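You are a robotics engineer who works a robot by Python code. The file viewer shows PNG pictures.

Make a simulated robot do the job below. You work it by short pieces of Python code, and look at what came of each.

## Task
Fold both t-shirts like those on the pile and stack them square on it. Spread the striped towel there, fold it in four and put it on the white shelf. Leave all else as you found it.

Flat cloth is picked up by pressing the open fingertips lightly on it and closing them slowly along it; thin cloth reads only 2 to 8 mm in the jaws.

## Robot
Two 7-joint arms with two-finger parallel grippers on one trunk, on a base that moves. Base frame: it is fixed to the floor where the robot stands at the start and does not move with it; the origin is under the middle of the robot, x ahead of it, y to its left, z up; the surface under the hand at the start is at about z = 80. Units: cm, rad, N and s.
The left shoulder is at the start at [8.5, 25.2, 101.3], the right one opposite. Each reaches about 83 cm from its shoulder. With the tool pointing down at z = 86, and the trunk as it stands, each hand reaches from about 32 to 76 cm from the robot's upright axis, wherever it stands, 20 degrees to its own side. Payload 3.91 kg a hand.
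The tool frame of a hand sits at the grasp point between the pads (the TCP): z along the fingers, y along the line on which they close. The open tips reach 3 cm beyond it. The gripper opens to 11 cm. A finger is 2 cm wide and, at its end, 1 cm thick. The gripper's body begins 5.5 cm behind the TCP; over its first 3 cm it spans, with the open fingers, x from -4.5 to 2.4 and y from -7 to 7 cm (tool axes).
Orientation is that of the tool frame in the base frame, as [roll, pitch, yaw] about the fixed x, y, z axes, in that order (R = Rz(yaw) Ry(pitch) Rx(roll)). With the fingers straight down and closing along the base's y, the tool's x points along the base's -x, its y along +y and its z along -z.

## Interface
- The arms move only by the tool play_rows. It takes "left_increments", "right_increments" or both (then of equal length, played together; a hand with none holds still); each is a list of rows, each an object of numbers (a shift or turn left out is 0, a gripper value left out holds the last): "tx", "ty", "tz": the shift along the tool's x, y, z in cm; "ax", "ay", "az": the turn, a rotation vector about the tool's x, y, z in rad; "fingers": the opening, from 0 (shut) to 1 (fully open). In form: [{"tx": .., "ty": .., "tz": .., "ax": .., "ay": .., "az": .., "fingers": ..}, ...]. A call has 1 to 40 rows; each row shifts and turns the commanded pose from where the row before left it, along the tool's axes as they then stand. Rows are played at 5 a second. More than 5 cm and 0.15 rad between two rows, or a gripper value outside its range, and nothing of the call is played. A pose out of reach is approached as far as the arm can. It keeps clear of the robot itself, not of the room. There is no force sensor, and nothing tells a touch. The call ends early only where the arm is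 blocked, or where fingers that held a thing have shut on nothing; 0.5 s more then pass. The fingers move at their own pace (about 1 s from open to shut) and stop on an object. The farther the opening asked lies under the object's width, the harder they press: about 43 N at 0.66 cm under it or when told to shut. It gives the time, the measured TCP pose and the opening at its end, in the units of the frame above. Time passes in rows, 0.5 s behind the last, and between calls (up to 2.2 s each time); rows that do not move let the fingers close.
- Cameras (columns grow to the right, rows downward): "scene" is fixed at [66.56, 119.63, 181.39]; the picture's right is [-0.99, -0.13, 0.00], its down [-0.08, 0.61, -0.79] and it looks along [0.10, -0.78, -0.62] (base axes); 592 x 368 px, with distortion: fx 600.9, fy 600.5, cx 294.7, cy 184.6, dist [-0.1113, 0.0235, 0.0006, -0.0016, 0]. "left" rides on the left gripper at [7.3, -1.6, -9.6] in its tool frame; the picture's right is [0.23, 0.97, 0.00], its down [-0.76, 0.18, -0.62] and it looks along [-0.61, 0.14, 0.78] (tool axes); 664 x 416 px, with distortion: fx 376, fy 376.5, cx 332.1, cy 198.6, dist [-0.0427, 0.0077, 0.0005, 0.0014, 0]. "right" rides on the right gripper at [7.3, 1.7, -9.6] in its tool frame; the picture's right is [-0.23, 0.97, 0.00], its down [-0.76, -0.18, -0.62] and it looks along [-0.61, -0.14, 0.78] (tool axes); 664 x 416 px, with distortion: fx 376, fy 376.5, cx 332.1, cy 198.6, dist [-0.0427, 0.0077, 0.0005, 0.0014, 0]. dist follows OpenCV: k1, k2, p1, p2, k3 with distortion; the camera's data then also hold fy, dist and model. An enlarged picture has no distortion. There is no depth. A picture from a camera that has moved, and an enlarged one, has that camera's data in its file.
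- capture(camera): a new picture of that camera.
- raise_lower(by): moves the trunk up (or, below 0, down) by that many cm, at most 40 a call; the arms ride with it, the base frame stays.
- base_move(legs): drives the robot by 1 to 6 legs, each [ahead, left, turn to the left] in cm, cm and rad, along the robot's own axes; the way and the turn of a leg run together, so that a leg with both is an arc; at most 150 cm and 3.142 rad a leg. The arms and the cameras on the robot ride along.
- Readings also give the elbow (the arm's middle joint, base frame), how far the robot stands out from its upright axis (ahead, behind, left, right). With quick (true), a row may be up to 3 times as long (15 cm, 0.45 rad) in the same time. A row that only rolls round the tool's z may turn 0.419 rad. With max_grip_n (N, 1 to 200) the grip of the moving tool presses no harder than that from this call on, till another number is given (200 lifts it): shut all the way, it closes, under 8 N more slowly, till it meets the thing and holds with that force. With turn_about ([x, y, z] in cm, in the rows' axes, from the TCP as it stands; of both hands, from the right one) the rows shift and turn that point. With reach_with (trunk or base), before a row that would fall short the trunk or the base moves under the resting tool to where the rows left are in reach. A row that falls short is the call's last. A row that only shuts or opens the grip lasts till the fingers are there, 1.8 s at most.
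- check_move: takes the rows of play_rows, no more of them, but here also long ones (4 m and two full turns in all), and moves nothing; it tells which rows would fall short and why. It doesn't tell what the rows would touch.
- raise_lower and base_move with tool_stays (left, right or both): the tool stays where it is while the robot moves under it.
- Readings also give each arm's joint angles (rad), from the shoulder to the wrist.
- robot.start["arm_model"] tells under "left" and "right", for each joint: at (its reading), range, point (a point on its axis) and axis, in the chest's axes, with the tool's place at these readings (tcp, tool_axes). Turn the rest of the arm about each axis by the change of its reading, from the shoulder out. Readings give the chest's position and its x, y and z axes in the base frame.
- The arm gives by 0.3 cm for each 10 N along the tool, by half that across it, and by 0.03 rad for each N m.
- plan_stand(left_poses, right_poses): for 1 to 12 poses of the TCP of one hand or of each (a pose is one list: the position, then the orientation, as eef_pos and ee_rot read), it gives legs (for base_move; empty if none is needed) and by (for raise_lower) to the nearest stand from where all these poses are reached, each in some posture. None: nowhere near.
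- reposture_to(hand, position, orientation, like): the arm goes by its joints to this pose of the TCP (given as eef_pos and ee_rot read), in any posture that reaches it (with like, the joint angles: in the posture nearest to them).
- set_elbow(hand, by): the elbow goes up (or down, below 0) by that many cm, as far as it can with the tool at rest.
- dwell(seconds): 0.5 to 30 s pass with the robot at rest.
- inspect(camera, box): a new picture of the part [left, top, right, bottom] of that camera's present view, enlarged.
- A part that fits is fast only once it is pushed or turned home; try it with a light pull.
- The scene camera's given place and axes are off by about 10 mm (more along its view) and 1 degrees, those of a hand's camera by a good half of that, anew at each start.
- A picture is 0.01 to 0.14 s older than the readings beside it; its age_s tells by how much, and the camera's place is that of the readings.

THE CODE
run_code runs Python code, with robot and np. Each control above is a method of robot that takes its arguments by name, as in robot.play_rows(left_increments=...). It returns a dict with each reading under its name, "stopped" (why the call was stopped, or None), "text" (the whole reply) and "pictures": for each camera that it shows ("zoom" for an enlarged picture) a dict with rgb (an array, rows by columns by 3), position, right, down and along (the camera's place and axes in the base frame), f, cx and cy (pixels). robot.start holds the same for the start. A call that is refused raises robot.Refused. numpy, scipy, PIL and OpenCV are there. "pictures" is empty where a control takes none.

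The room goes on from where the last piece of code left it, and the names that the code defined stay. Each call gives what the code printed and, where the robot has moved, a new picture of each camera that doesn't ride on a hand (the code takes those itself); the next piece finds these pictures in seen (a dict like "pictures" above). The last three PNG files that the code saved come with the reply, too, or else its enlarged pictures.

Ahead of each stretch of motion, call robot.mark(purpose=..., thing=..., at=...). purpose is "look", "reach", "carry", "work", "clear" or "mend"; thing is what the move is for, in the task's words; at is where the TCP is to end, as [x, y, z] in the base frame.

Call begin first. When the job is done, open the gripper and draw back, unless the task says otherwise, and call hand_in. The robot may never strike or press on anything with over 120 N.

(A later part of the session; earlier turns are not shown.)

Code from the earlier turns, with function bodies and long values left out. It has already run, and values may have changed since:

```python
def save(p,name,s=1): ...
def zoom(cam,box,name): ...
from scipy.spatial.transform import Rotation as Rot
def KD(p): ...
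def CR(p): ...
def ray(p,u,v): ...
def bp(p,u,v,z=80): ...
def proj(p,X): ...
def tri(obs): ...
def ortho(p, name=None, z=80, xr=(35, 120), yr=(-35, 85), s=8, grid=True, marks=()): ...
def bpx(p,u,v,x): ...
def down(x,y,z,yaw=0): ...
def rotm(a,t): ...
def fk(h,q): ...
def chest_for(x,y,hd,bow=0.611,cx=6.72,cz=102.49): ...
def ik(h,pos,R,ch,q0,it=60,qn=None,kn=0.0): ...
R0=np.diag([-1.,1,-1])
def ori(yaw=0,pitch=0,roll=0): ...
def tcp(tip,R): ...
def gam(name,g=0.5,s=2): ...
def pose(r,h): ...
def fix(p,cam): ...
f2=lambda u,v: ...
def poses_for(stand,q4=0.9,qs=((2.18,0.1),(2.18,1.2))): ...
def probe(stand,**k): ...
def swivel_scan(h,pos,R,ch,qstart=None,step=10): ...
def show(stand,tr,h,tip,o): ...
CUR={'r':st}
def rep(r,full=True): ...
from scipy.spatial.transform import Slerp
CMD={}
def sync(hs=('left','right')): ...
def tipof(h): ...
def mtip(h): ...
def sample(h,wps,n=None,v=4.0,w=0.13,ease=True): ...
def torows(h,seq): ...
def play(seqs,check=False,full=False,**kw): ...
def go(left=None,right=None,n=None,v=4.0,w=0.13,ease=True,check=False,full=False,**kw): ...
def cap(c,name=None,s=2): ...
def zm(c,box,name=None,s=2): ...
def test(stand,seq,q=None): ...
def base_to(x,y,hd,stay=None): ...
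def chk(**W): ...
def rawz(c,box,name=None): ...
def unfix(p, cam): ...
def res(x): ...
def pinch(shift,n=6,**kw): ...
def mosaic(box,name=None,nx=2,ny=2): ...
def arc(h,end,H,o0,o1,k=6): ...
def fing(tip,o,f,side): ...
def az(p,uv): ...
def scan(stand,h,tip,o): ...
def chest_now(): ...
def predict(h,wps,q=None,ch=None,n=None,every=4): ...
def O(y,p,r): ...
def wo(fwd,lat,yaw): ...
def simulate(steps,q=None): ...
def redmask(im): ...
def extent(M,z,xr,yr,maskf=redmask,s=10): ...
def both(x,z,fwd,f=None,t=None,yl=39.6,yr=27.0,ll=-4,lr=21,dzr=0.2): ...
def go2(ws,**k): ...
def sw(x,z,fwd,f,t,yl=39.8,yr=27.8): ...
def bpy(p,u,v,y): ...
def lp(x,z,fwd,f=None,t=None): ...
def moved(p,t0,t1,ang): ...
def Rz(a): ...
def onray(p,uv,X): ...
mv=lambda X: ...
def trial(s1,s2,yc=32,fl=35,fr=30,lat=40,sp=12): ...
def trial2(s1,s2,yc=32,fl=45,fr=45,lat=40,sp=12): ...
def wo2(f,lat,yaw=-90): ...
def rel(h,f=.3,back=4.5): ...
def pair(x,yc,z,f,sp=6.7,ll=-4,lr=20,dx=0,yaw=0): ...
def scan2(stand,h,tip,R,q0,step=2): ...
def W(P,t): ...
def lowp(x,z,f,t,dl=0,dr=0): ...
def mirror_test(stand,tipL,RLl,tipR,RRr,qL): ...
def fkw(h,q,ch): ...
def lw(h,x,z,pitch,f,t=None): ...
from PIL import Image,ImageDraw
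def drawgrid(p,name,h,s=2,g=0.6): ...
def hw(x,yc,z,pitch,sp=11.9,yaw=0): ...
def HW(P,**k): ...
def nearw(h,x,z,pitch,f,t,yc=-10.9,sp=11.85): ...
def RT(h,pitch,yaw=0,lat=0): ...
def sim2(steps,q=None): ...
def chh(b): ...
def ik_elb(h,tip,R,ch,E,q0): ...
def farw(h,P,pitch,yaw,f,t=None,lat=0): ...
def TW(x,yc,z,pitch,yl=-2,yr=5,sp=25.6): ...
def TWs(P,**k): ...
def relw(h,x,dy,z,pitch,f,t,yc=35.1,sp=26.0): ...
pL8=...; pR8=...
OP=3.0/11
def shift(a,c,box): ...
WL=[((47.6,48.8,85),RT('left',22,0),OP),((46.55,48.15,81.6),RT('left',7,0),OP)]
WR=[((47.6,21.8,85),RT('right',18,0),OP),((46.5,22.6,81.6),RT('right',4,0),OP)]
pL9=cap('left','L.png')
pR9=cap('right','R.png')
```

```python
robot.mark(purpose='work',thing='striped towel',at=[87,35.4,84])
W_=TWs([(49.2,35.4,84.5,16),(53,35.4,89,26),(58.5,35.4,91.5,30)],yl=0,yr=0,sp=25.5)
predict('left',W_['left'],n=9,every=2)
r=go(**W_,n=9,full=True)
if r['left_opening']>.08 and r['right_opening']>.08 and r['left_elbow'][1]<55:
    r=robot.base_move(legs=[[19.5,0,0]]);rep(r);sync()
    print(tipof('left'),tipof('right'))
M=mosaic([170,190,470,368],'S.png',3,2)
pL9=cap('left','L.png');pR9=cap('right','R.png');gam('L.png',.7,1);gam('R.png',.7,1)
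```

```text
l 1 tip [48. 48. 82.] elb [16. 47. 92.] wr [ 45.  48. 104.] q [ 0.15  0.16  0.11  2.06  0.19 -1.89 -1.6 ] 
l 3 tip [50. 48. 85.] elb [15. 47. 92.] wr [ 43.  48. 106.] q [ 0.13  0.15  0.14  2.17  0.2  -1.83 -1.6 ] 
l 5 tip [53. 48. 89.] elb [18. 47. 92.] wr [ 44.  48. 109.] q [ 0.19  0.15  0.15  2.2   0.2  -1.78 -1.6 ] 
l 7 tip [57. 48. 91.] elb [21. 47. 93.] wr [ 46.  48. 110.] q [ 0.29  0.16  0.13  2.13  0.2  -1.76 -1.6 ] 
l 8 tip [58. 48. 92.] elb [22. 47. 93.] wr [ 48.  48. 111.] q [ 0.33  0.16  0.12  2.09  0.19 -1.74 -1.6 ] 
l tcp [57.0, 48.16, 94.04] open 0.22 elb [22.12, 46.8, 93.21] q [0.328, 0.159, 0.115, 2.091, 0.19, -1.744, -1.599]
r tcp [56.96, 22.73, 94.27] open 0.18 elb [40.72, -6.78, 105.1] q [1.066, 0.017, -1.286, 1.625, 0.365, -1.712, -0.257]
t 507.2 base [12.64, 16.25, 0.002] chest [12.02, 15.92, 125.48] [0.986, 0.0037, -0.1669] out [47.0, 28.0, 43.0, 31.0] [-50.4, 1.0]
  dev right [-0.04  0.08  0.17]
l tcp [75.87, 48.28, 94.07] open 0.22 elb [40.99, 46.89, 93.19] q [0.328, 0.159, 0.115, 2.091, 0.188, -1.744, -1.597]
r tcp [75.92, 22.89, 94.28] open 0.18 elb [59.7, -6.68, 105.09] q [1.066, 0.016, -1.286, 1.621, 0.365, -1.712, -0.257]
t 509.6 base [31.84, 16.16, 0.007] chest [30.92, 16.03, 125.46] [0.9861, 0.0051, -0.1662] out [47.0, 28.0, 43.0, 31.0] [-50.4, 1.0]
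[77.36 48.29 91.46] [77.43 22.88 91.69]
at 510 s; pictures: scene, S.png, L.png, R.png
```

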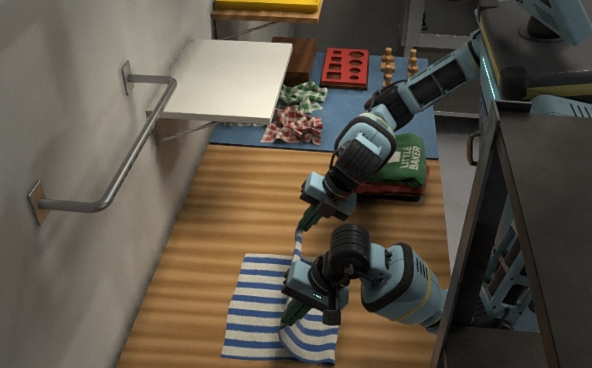

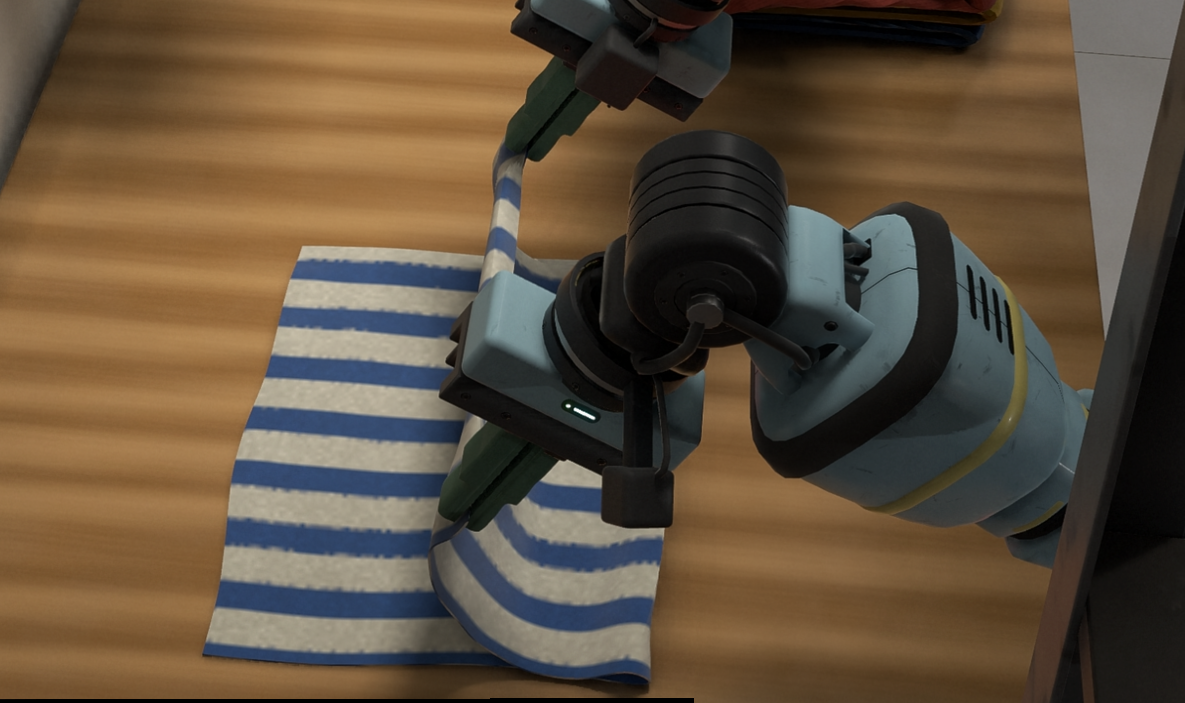

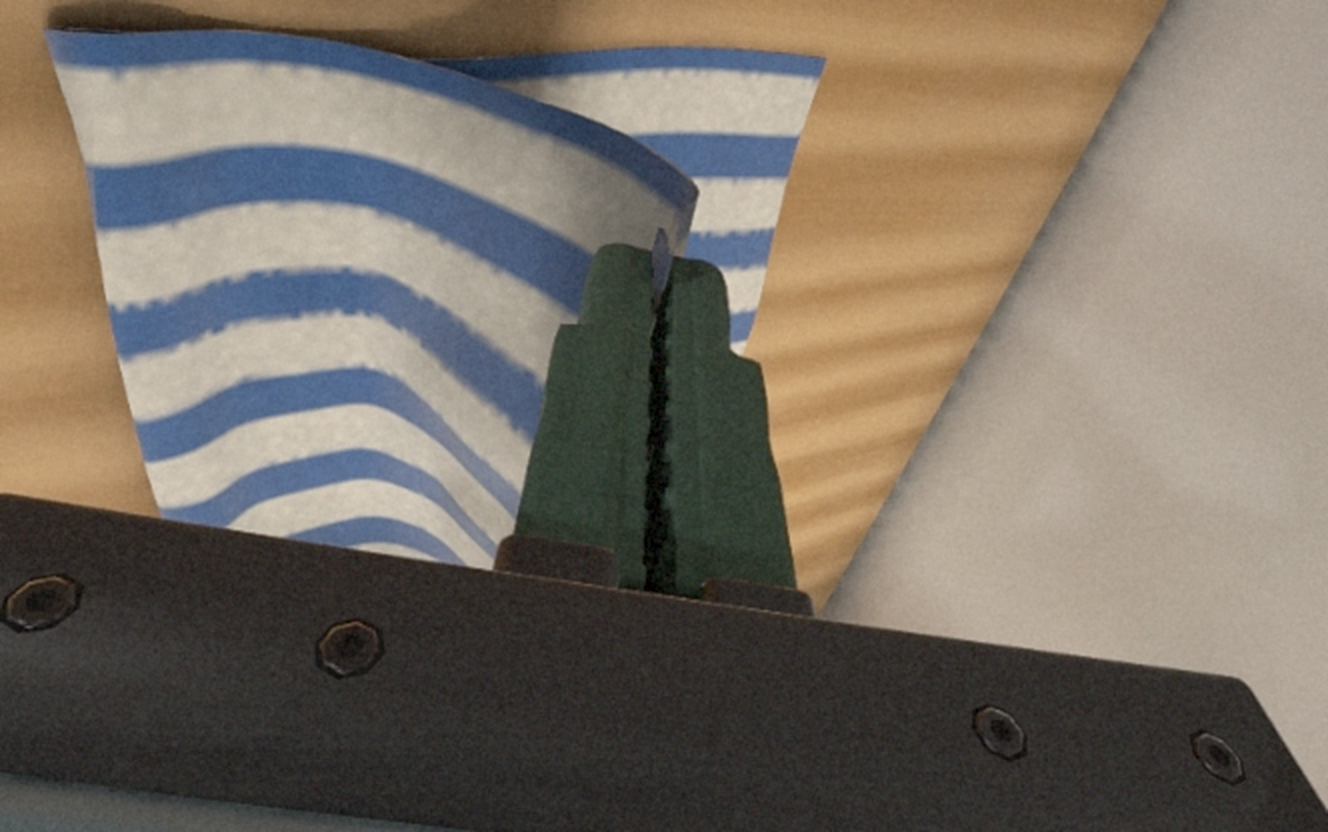

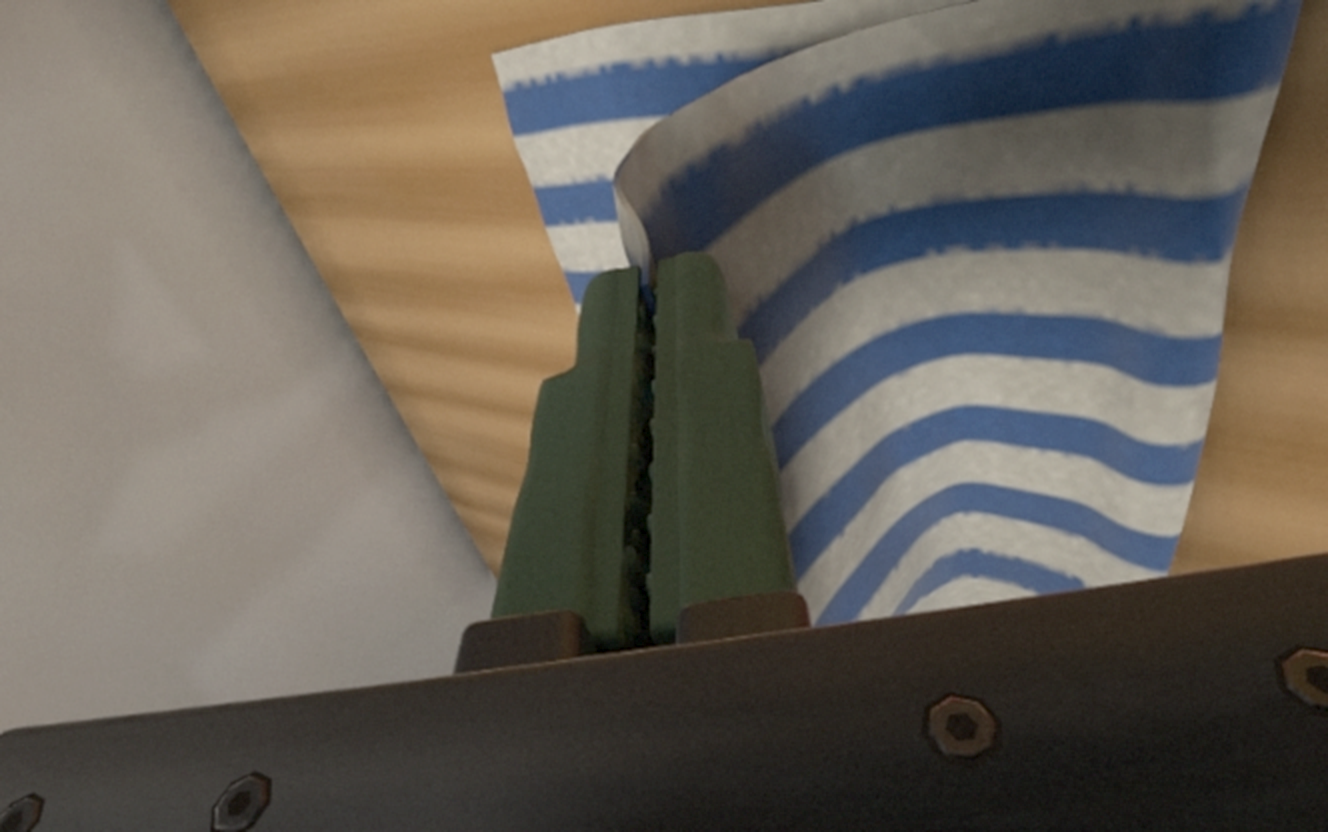

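```python
print('FR',bp(M,303,246,80.25).round(2),bp(pR9,*f2(493,54),80.25).round(2),'FL',bp(M,203,655,80.25).round(2),bp(pL9,*f2(826,58),80.25).round(2))
print('fold L',bp(M,649,685,80.6).round(2),bp(pL9,*f2(47,29),80.8).round(2),'fold R',bp(pR9,*f2(1300,0),80.8).round(2),bp(pR9,*f2(1190,520),80.8).round(2))
a=zm('right',[280,70,380,190],'A.png',1);b_=zm('left',[280,70,380,190],'B.png',1)
im=np.hstack([a['rgb'],b_['rgb']]);Image.fromarray((255*(im/255.)**.55).astype(np.uint8)).save('A.png')
c=zm('scene',[270,215,330,245],'B.png',2);gam('B.png',.6,1)
```

```text
FR [90.59 21.16 80.25] [90.74 21.12 80.25] FL [90.13 50.53 80.25] [90.61 49.76 80.25]
fold L [67.49 49.65 80.6 ] [67.86 49.03 80.8 ] fold R [67.92 21.38 80.8 ] [67.25 36.78 80.8 ]
at 510 s; pictures: A.png, B.png
```

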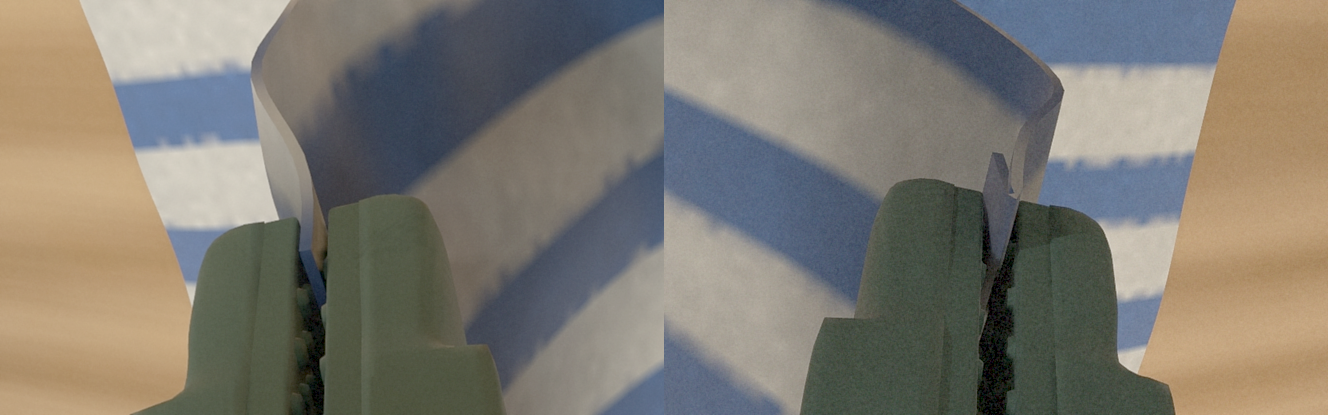

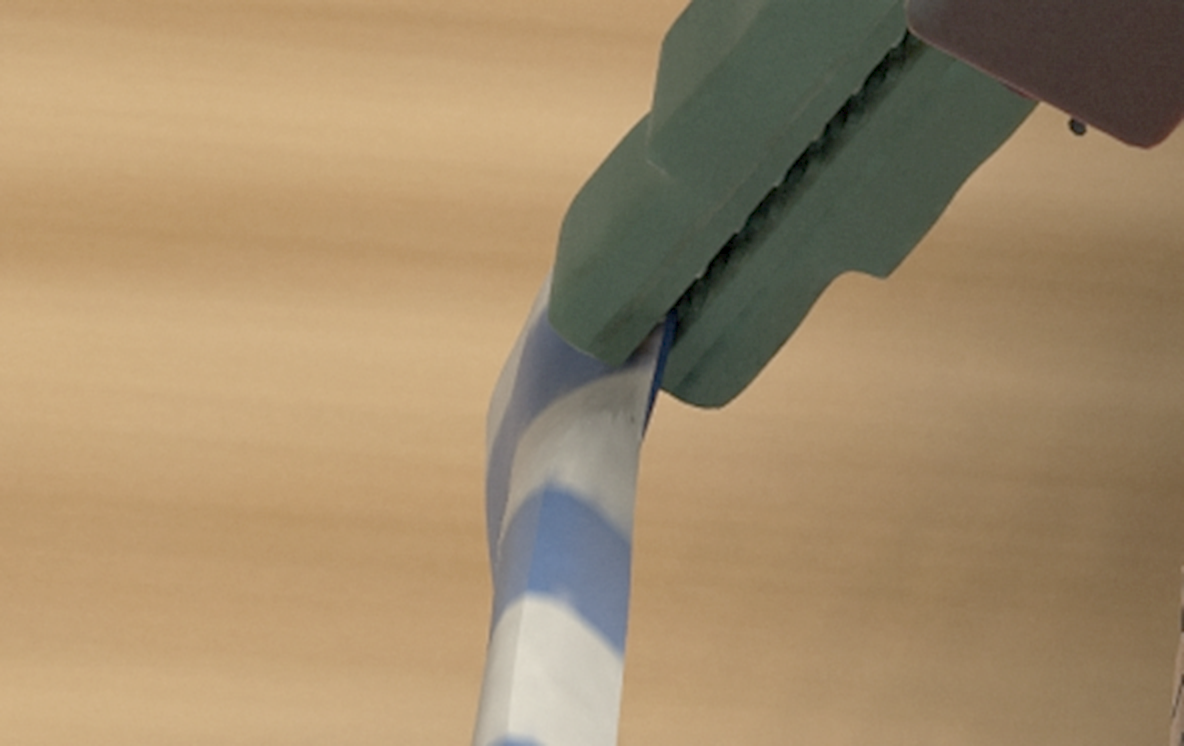

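```python
WL=[((82.5,48.3,87.3),RT('left',25,0),None),((85.7,48.3,83.6),RT('left',20,0),None),((87.1,48.3,81.5),RT('left',16,0),None)]
WR=[((83.2,22.8,87.3),RT('right',27,3),None),((86.6,22.7,83.6),RT('right',24,5),None),((88.1,22.6,81.5),RT('right',22,5),None)]
predict('left',WL,n=9,every=3);predict('right',WR,n=9,every=3)
r=go(left=WL,right=WR,n=9,full=True)
M=mosaic([200,220,380,368],'S.png',2,2)
pL9=cap('left','L.png');pR9=cap('right','R.png');gam('L.png',.7,1);gam('R.png',.7,1)
```

```text
l 2 tip [81. 48. 89.] elb [44. 47. 94.] wr [ 71.  48. 109.] q [ 0.42  0.16  0.08  1.9   0.17 -1.69 -1.6 ] 
l 5 tip [85. 48. 85.] elb [47. 46. 96.] wr [ 76.  48. 105.] q [ 0.53  0.15  0.05  1.62  0.15 -1.61 -1.62] 
l 8 tip [87. 48. 82.] elb [51. 46. 97.] wr [ 81.  48. 103.] q [ 0.65  0.14  0.02  1.35  0.14 -1.56 -1.63] 
r 2 tip [81. 23. 89.] elb [ 60.  -6. 106.] wr [ 71.  23. 108.] q [ 1.08  0.   -1.27  1.44  0.41 -1.56 -0.36] 
r 5 tip [85. 23. 85.] elb [ 60.  -4. 106.] wr [ 76.  22. 105.] q [ 1.1  -0.05 -1.25  1.16  0.47 -1.37 -0.51] 
r 8 tip [88. 23. 82.] elb [ 60.  -1. 107.] wr [ 80.  22. 102.] q [ 1.13 -0.15 -1.23  0.85  0.54 -1.21 -0.65] 
l tcp [86.41, 48.23, 84.29] open 0.22 elb [50.8, 46.29, 97.4] q [0.651, 0.148, 0.014, 1.349, 0.145, -1.557, -1.625]
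r tcp [87.01, 22.65, 84.22] open 0.18 elb [60.21, -1.19, 107.21] q [1.121, -0.152, -1.222, 0.848, 0.536, -1.213, -0.656]
t 511.7 base [31.86, 16.16, 0.007] chest [31.03, 16.02, 125.46] [0.9859, 0.0051, -0.1675] out [59.0, 28.0, 43.0, 32.0] [-50.4, 1.0]
  dev left [ 0.14 -0.07 -0.09]
  dev right [ 0.03  0.15 -0.06]
at 512 s; pictures: scene, S.png, L.png, R.png
```

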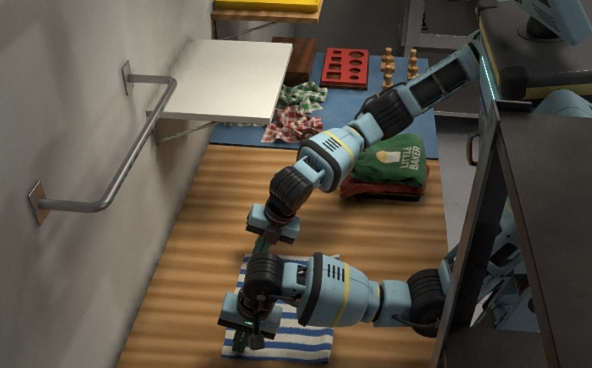

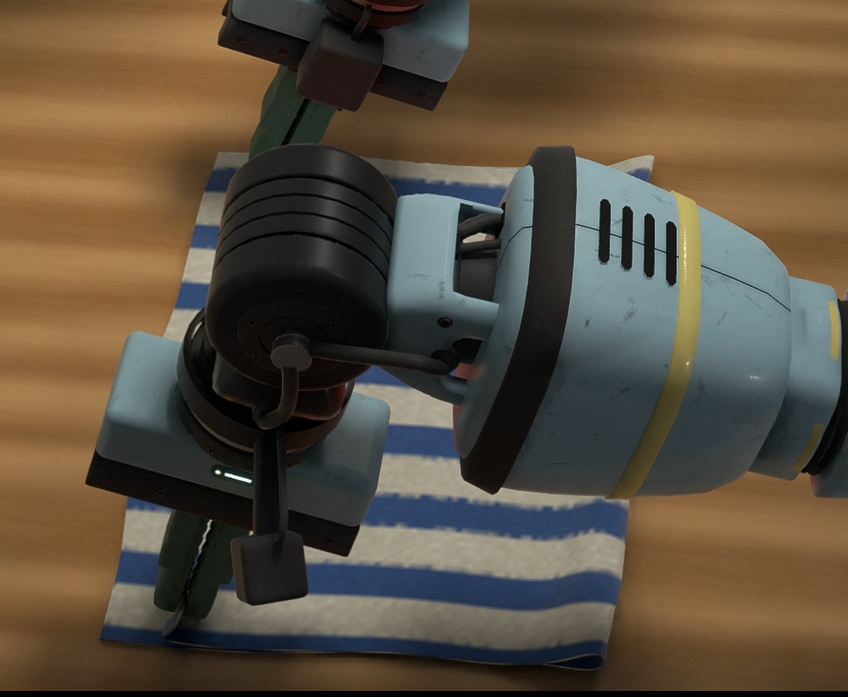

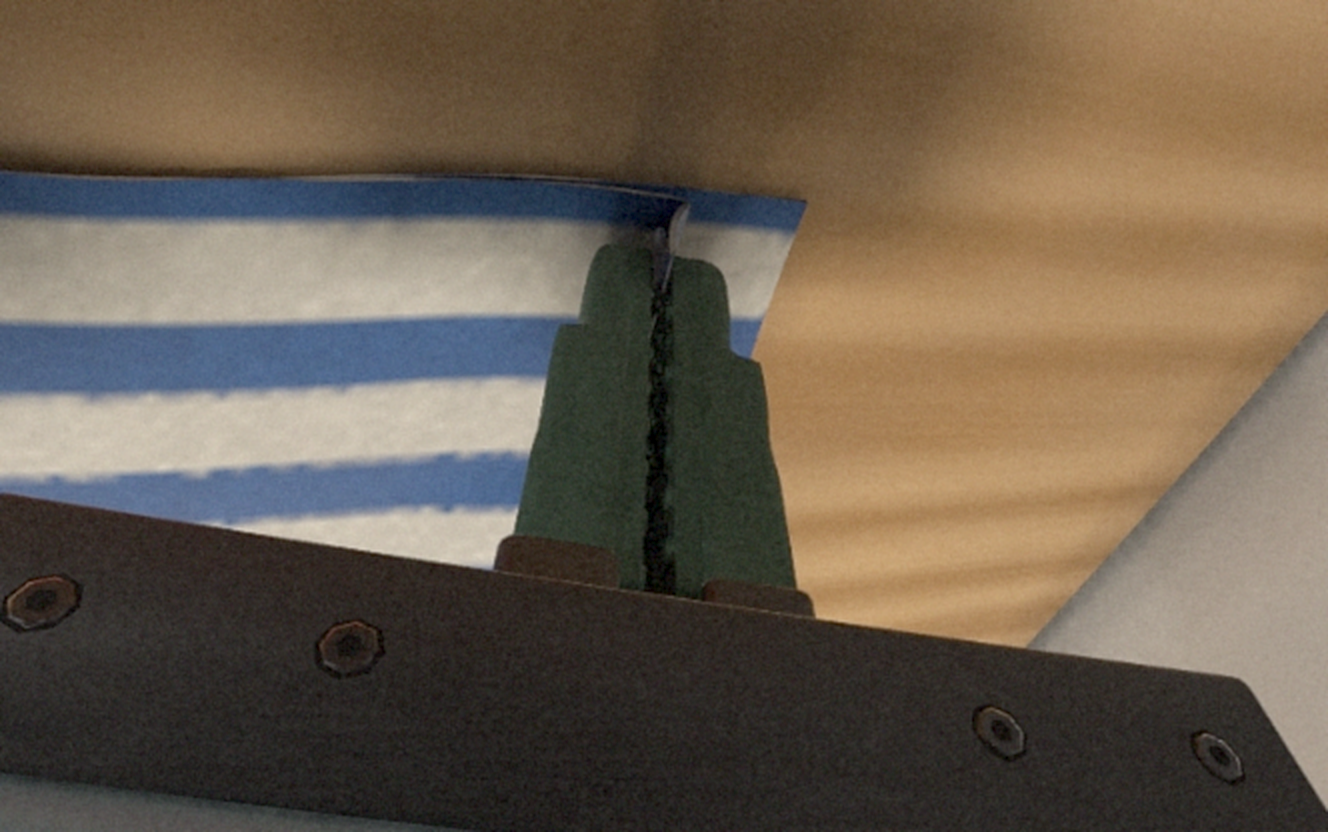

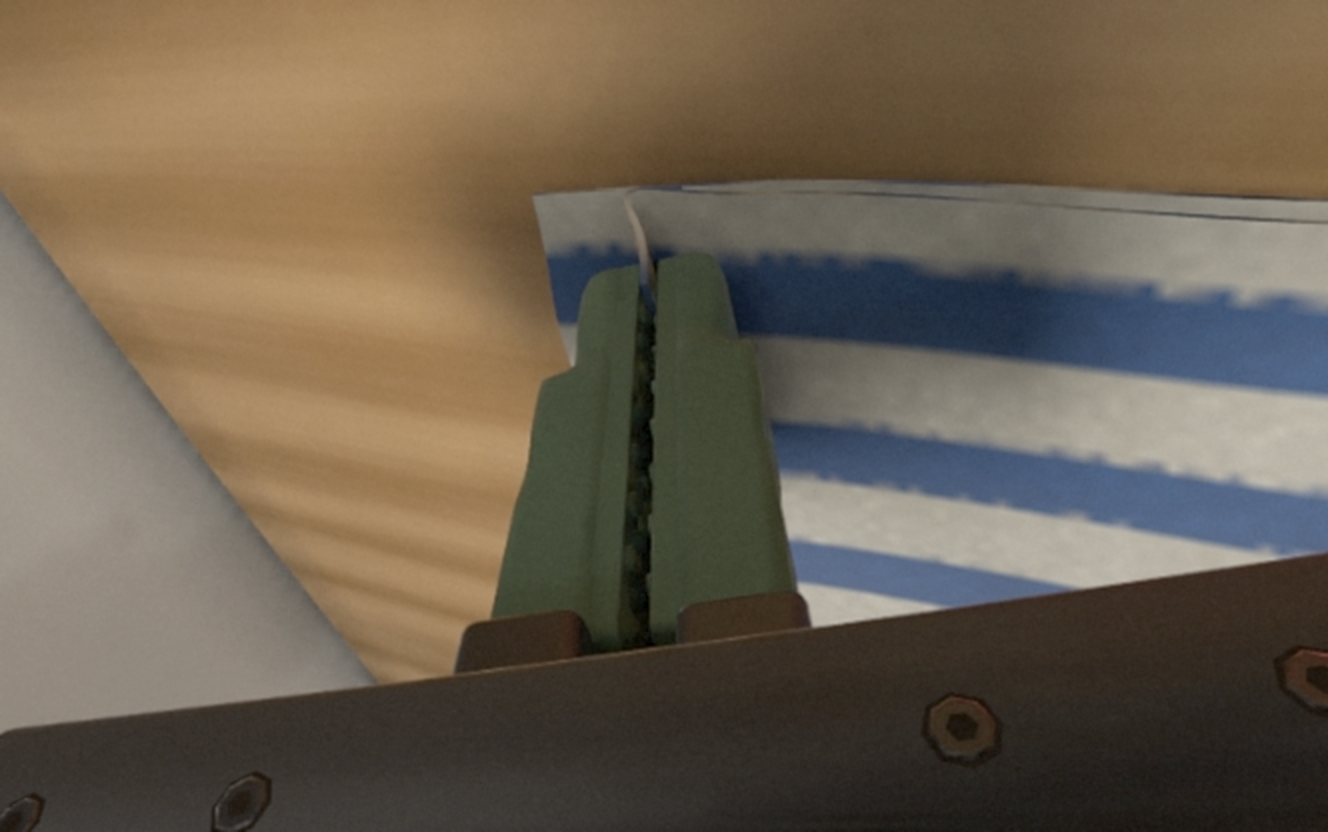

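```python
WL=[farw('left',(87.2,48.3,81.4),17,0,.3,3.5),farw('left',(89.6,48.3,81.3),21,0,.3,6.5),farw('left',(89.8,48.3,83.5),25,0,.3,8),farw('left',(86,48,88),28,0,.3,10.5)]
WR=[farw('right',(88.2,22.6,81.45),24,5,.3,3.5),farw('right',(90,22.6,81.35),28,5,.3,6.5),farw('right',(90,22.6,83.5),31,5,.3,8),farw('right',(86,22.6,88),31,5,.3,10.5)]
print([w[0] for w in WL],[w[0] for w in WR])
predict('right',WR,n=11,every=3)
robot.mark(purpose='clear',thing='striped towel',at=[86,35,91])
r=go(left=WL,right=WR,n=11,ease=False,full=True)
M=mosaic([200,220,380,368],'S.png',2,2)
pL9=cap('left','L.png');pR9=cap('right','R.png');gam('L.png',.7,1);gam('R.png',.7,1)
```

```text
[array([88.78, 48.3 , 81.88]), array([91.14, 48.3 , 81.89]), array([91.3, 48.3, 84.2]), array([87.46, 48.  , 88.77])] [array([89.7 , 22.73, 82.12]), array([91.45, 22.73, 82.12]), array([91.41, 22.72, 84.35]), array([87.41, 22.72, 88.85])]
r 2 tip [89. 23. 82.] elb [ 60.  -1. 108.] wr [ 80.  22. 102.] q [ 1.14 -0.16 -1.22  0.82  0.52 -1.19 -0.66] 
r 5 tip [91. 23. 82.] elb [ 60.   0. 108.] wr [ 81.  22. 102.] q [ 1.15 -0.19 -1.23  0.74  0.49 -1.11 -0.66] 
r 8 tip [91. 23. 86.] elb [ 61.  -3. 108.] wr [ 79.  22. 105.] q [ 1.16 -0.1  -1.25  0.99  0.43 -1.22 -0.56] 
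r 10 tip [87. 23. 89.] elb [ 61.  -5. 107.] wr [ 76.  22. 108.] q [ 1.14 -0.03 -1.25  1.23  0.42 -1.38 -0.49] 
l tcp [86.13, 48.02, 91.4] open 3.28 elb [48.81, 46.31, 96.19] q [0.579, 0.147, 0.047, 1.648, 0.152, -1.576, -1.611]
r tcp [85.95, 22.54, 91.34] open 3.28 elb [61.21, -5.3, 107.4] q [1.147, -0.026, -1.257, 1.229, 0.435, -1.374, -0.49]
t 514.5 base [31.87, 16.16, 0.007] chest [31.04, 16.03, 125.48] [0.9861, 0.005, -0.1662] out [58.0, 28.0, 42.0, 31.0] [-50.4, 1.0]
  dev right [ 0.08 -0.05 -0.08]
at 515 s; pictures: scene, S.png, L.png, R.png
```

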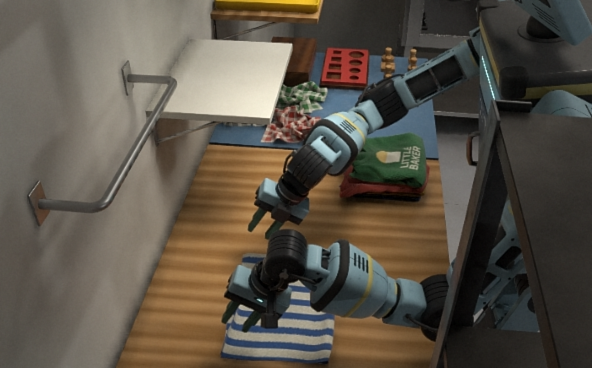

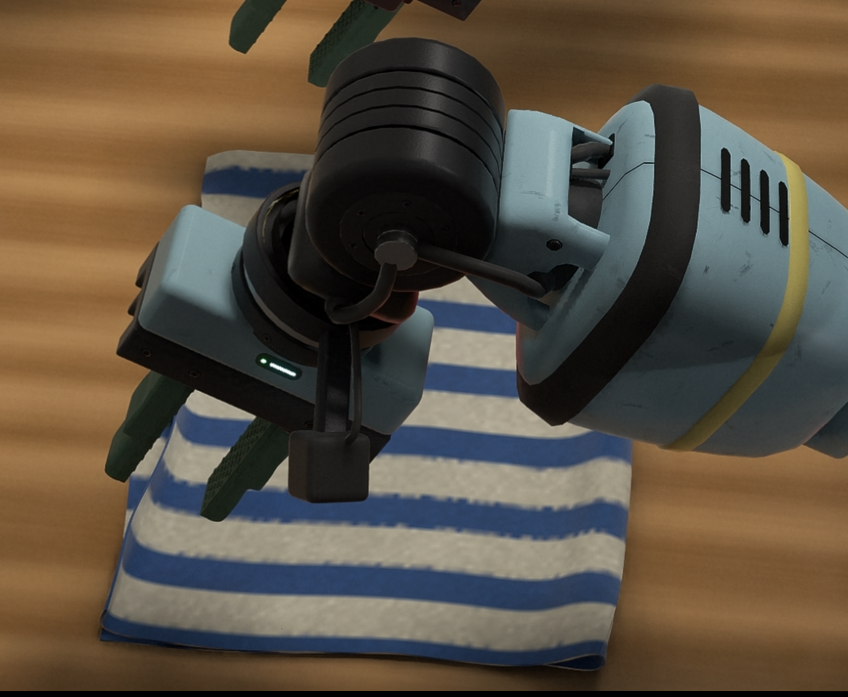

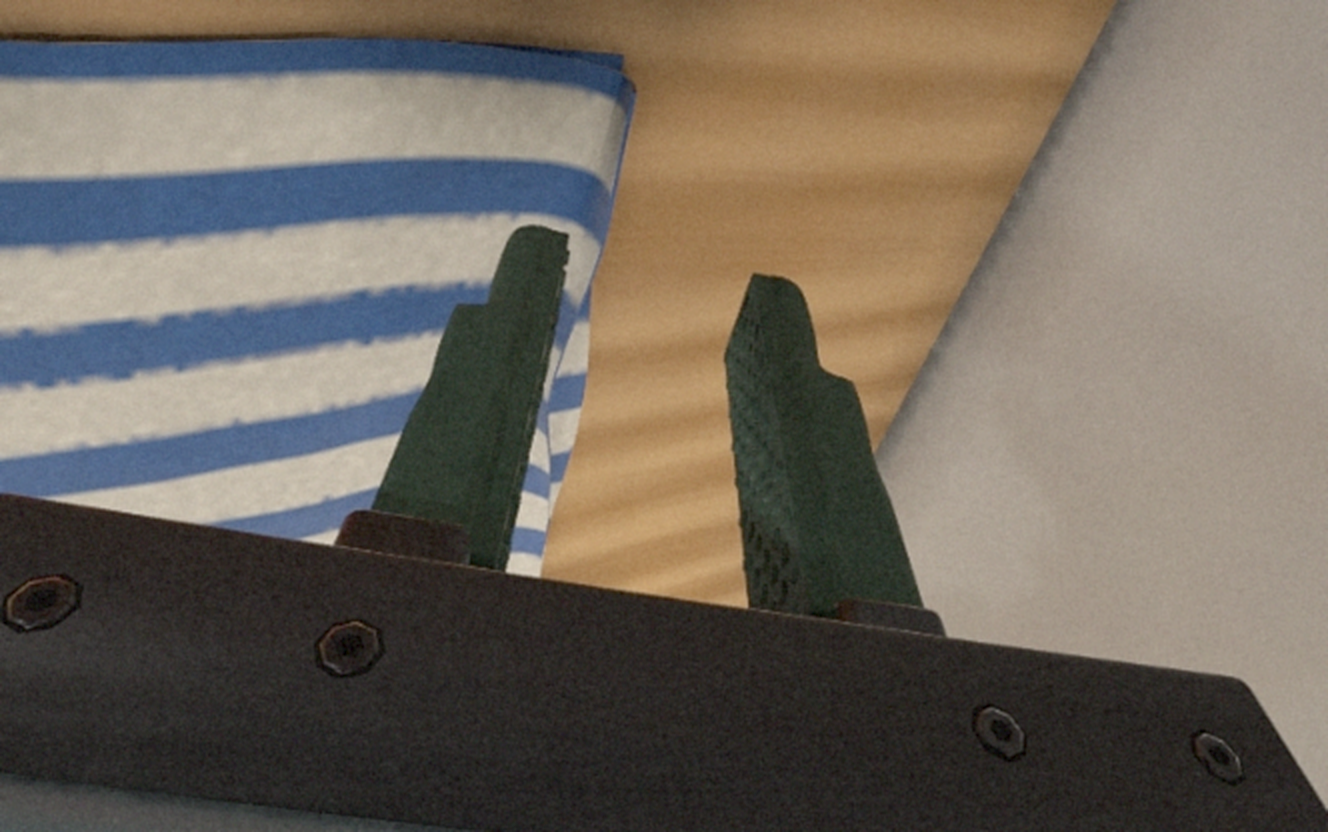

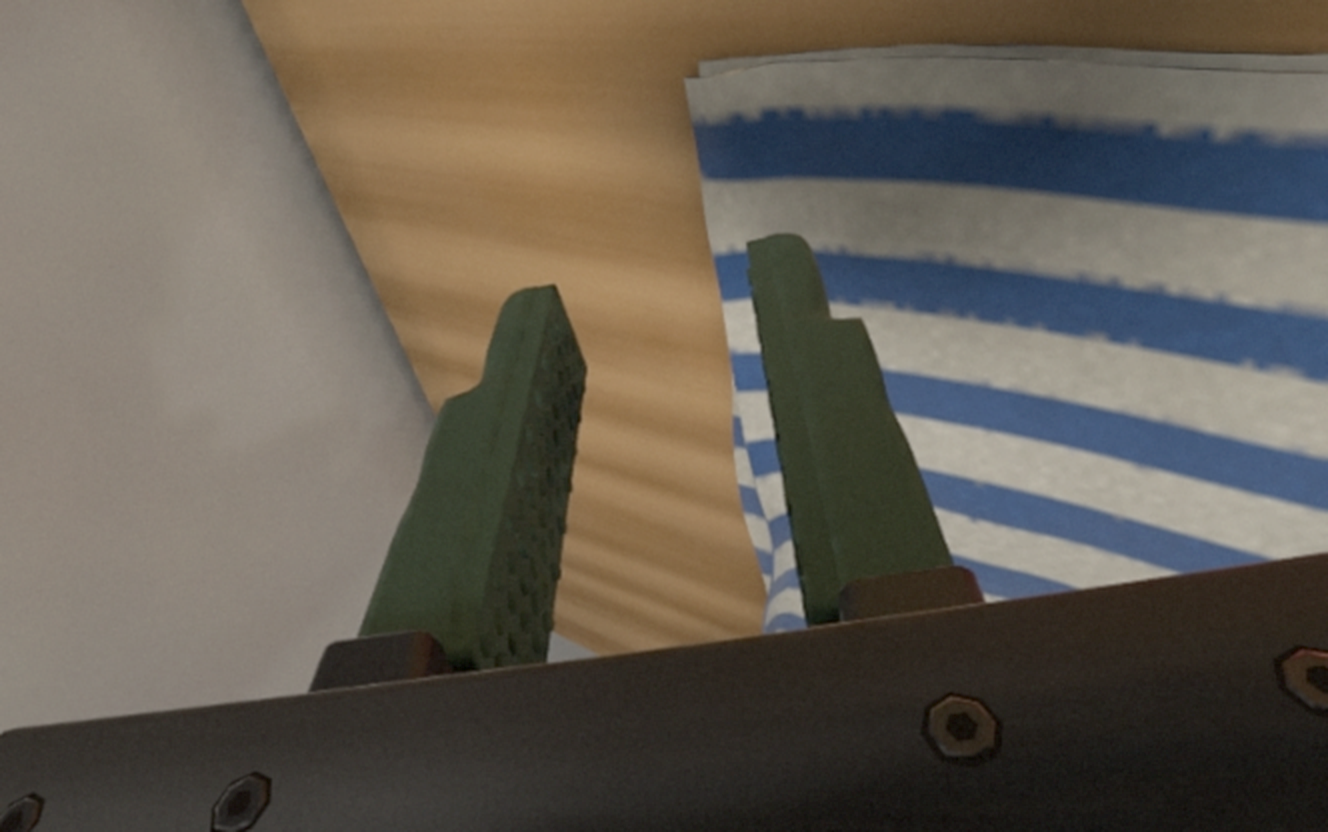

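```python
a=zm('left',[230,10,360,130],'A.png',2);gam('A.png',.8,1)
c=zm('scene',[212,300,272,368],'B.png',2);gam('B.png',.6,1)
print('FR top',bp(pR9,*f2(685,78),80.45).round(2),'bottom',bp(pR9,*f2(699,62),80.25).round(2),'FL bottom',bp(pL9,*f2(623,55),80.25).round(2))
print(tri([(pL9,*f2(637,91)),(M,100,619)]))
print([bp(pR9,*f2(u,v),80.25).round(2) for u,v in((950,44),(1320,55))],bp(M,602,668,80.6),bp(M,632,440,80.8))
```

```text
FR top [91.29 21.62 80.45] bottom [90.92 21.26 80.25] FL bottom [90.59 49.73 80.25]
(array([90.66, 49.26, 80.54]), [0.4637278986936447, 0.4637278986936536])
[array([84.51, 20.69, 80.25]), array([77.91, 20.69, 80.25])] [68.81 49.45 80.6 ] [68.44 37.36 80.8 ]
at 515 s; pictures: A.png, B.png
```

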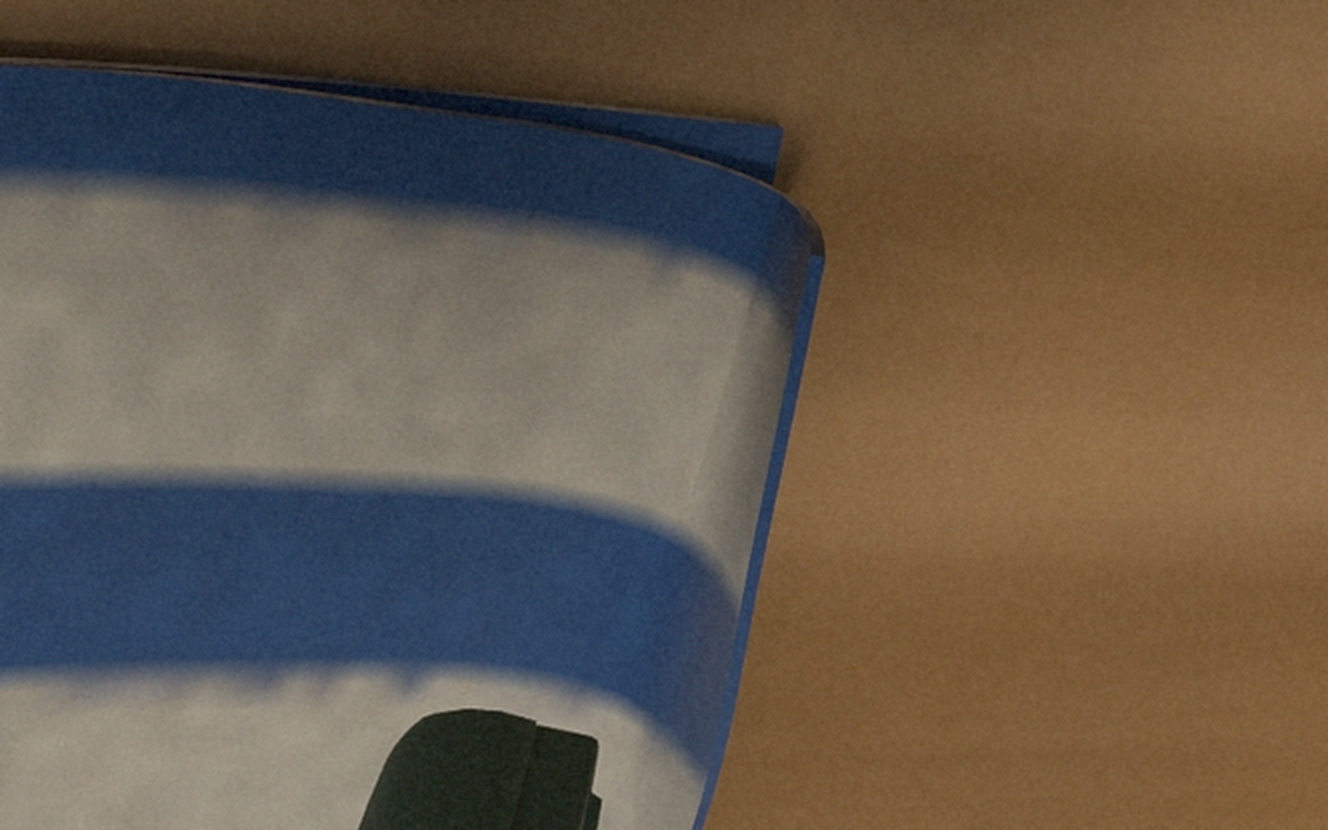

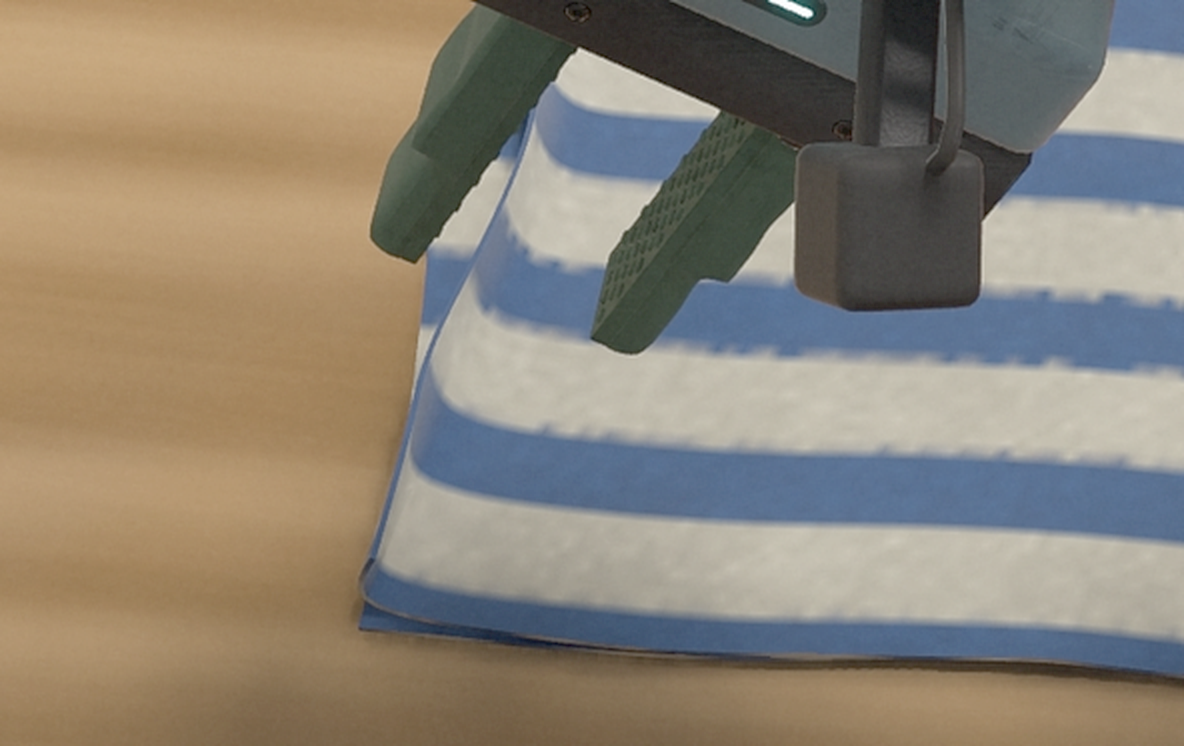

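```python
def R2(h,pitch,lat):
    # closing along y; lat>0: fingers point toward +y (wrist on the -y side)
    return rotm([1,0,0],np.radians(lat))@rotm([0,1,0],-np.radians(pitch))@rotm([0,0,1],0 if h=='left' else np.pi)@R0
print(R2('left',25,20),R2('right',25,20))
def seg(a,b,c,d):
    s=np.linspace(0,1,15)[:,None];P=a+(b-a)*s;Q=c+(d-c)*s
    return np.linalg.norm(P[:,None]-Q[None],axis=2).min()
def sim3(steps,q=None,ch=None,cur=None):
    ch=ch or chest_now()
    q=dict(q or {h:np.array(CUR['r'][h+'_joint angles']) for h in('left','right')});cur=dict(cur or {h:(tipof(h),CMD[h][1]) for h in q})
    for T in steps:
        E={h:[] for h in q};em={h:0 for h in q};dmin=[99,99];PT={}
        for s in np.linspace(0,1,9)[1:]:
            for h in q:
                t0,Ra=cur[h];t1,Rb=T.get(h,cur[h])[:2];t1=np.array(t1,float);R=Slerp([0,1],Rot.from_matrix([Ra,Rb]))(s).as_matrix();t=t0+(t1-t0)*s
                q[h],e,pts=ik(h,tcp(t,R),R,ch,q[h]);E[h].append(pts[3]);em[h]=max(em[h],e);PT[h]=(pts[3],pts[5],t-8*R[:,2])
            l,r_=PT['left'],PT['right']
            dmin[0]=min(dmin[0],seg(l[0],l[1],r_[0],r_[1]),seg(l[0],l[1],r_[1],r_[2]),seg(l[1],l[2],r_[0],r_[1]));dmin[1]=min(dmin[1],seg(l[1],l[2],r_[1],r_[2]))
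        for h in q:
            if h in T:cur[h]=(np.array(T[h][0],float),T[h][1])
            print(h[0],cur[h][0].round(1),'elb',E[h][-1].round(0),'max',np.max(E[h],0).round(0)[:2],'wr',PT[h][1].round(0),'q',q[h],'ERR %.1f'%em[h] if em[h]>.3 else '')
        print('   gap arm %.1f hands %.1f'%tuple(dmin))
    return q,cur
def S2(xn,y,z,pl,pr,ll,lr,dx=18.8):
    return {'left':((xn,y,z),R2('left',pl,ll)),'right':((xn+dx,y,z),R2('right',pr,lr))}
steps=[S2(70.5,22.3,80.4,25,25,0,0),S2(66.5,11.3,81,28,25,-5,0),S2(66.5,16,87,28,28,0,8),S2(66.5,24,88.5,28,32,5,18),S2(66.5,36,81.7,28,35,5,22),S2(66.5,24.5,80.4,25,28,0,0),S2(66.5,24.5,100,40,45,0,0),S2(62,12,122,60,65,0,0),S2(70,2,133,60,65,0,0),S2(88.5,-3,131,55,62,-5,-5),S2(88.5,9,117,45,55,-35,-35)]
_=sim3(steps)
```

```text
[[-0.91  0.    0.42]
 [ 0.14  0.94  0.31]
 [-0.4   0.34 -0.85]] [[ 0.91 -0.    0.42]
 [-0.14 -0.94  0.31]
 [ 0.4  -0.34 -0.85]]
l [70.5 22.3 80.4] elb [31. 28. 94.] max [47. 43.] wr [ 61.  22. 100.] q [ 0.03 -0.38 -0.31  1.9  -0.48 -1.42  0.15] 
r [89.3 22.3 80.4] elb [ 62.  -1. 110.] max [62. -1.] wr [ 80.  22. 100.] q [ 1.26 -0.17 -1.6   0.76  0.78 -1.06 -1.98] 
   gap arm 14.3 hands 14.3
l [66.5 11.3 81. ] elb [29. 27. 95.] max [31. 28.] wr [ 56.  13. 100.] q [-0.03 -0.38 -0.6   1.81 -0.58 -1.36  0.47] 
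r [85.3 11.3 81. ] elb [ 62. -15. 110.] max [63. -3.] wr [ 76.  11. 101.] q [ 1.27  0.27 -1.63  1.37  0.71 -1.17 -1.81] 
   gap arm 15.5 hands 17.1
l [66.5 16.  87. ] elb [30. 27. 95.] max [30. 27.] wr [ 56.  16. 106.] q [-0.01 -0.37 -0.61  2.02 -0.63 -1.58  0.32] 
r [85.3 16.  87. ] elb [ 63. -15. 111.] max [ 63. -15.] wr [ 75.  13. 106.] q [ 1.31  0.26 -1.56  1.49  0.71 -1.19 -1.73] 
   gap arm 16.6 hands 16.7
l [66.5 24.  88.5] elb [30. 31. 94.] max [30. 31.] wr [ 56.  22. 108.] q [-0.01 -0.28 -0.52  2.19 -0.59 -1.68  0.18] 
r [85.3 24.  88.5] elb [ 63. -10. 110.] max [ 63. -10.] wr [ 74.  18. 106.] q [ 1.27  0.13 -1.52  1.42  0.59 -1.09 -1.6 ] 
   gap arm 15.4 hands 15.4
l [66.5 36.  81.7] elb [27. 39. 92.] max [30. 39.] wr [ 56.  34. 101.] q [-0.1  -0.05 -0.21  2.21 -0.26 -1.48  0.1 ] 
r [85.3 36.  81.7] elb [ 59.   3. 108.] max [63.  3.] wr [73. 29. 98.] q [ 1.15 -0.29 -1.57  0.8   0.44 -0.82 -1.55] 
   gap arm 14.5 hands 14.5
l [66.5 24.5 80.4] elb [28. 32. 93.] max [28. 38.] wr [ 57.  25. 100.] q [-0.07 -0.23 -0.39  2.04 -0.42 -1.47  0.22] 
r [85.3 24.5 80.4] elb [ 61.  -2. 109.] max [61.  2.] wr [ 75.  24. 100.] q [ 1.22 -0.13 -1.62  0.98  0.63 -1.16 -1.79] 
   gap arm 14.7 hands 14.7
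l [ 66.5  24.5 100. ] elb [32. 29. 94.] max [32. 32.] wr [ 52.  25. 117.] q [ 0.05 -0.33 -0.6   2.47 -0.65 -1.78  0.08] 
r [ 85.3  24.5 100. ] elb [ 65.  -6. 117.] max [65. -3.] wr [ 70.  24. 116.] q [ 1.48  0.   -1.56  1.52  0.53 -1.53 -1.6 ] 
   gap arm 12.5 hands 12.5
l [ 62.  12. 122.] elb [44. 26. 97.] max [44. 28.] wr [ 45.  14. 126.] q [ 0.51 -0.38 -1.15  2.36 -1.08 -1.99  0.2 ] ERR 12.5
r [ 80.8  12.  122. ] elb [ 65. -18. 127.] max [66. -8.] wr [ 61.  12. 131.] q [ 1.77  0.37 -1.4   2.16  0.55 -1.85 -1.59] 
   gap arm 7.8 hands 7.8
l [ 70.   2. 133.] elb [ 60.  31. 141.] max [61. 32.] wr [ 51.   2. 144.] q [ 2.24 -0.22 -1.34  1.68  1.05 -1.94  1.74] ERR 17.9
r [ 88.8   2.  133. ] elb [ 62. -26. 131.] max [ 65. -20.] wr [ 69.   2. 142.] q [ 1.9   0.61 -1.22  1.94  0.76 -1.58 -1.96] 
   gap arm 7.2 hands 7.8
l [ 88.5  -3.  131. ] elb [ 61.  26. 136.] max [61. 31.] wr [ 70.  -2. 144.] q [ 2.11 -0.37 -1.44  0.91  0.94 -1.45  1.34] 
r [107.3  -3.  131. ] elb [ 65. -19. 131.] max [ 65. -19.] wr [ 88.  -2. 141.] q [ 1.88  0.4  -1.29  1.11  0.78 -1.14 -2.43] 
   gap arm 4.6 hands 7.9
l [ 88.5   9.  117. ] elb [ 66.  47. 125.] max [66. 47.] wr [ 73.  18. 130.] q [ 1.7   0.27 -1.4   1.71  0.79 -1.16  1.79] 
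r [107.3   9.  117. ] elb [ 66.  -4. 127.] max [66. -4.] wr [ 89.  16. 127.] q [ 1.78 -0.05 -1.58  0.76  0.56 -1.26 -2.48] 
   gap arm 4.8 hands 8.4
at 515 s; pictures: none, as the robot has not moved
```

```python
robot.mark(purpose='work',thing='striped towel',at=[92,45.5,85])
WL=[farw('left',(87.2,46,83),24,0,.3,2.5),farw('left',(88.6,45.6,81.12),21,0,.3,4),farw('left',(92.4,45.6,81.0),22,0,.3,8),farw('left',(92,45.4,84),25,0,.3,9.6),farw('left',(87,43,88),28,0,.3,12)]
r=go(left=WL,n=12,ease=False,full=True)
pL9=cap('left','L.png');gam('L.png',.7,1)
c=zm('scene',[205,280,295,368],'B.png',2);gam('B.png',.7,1)
```

```text
l tcp [87.11, 43.0, 91.4] open 3.28 elb [49.69, 43.7, 96.31] q [0.607, 0.077, -0.033, 1.625, 0.075, -1.573, -1.539]
r tcp [85.89, 22.6, 91.4] open 3.28 elb [61.21, -5.3, 107.4] q [1.148, -0.028, -1.255, 1.229, 0.433, -1.375, -0.49]
t 517.4 base [31.86, 16.16, 0.007] chest [31.01, 16.02, 125.44] [0.9858, 0.005, -0.1678] out [59.0, 28.0, 37.0, 31.0] [-50.4, 1.0]
at 517 s; pictures: scene, L.png, B.png
```

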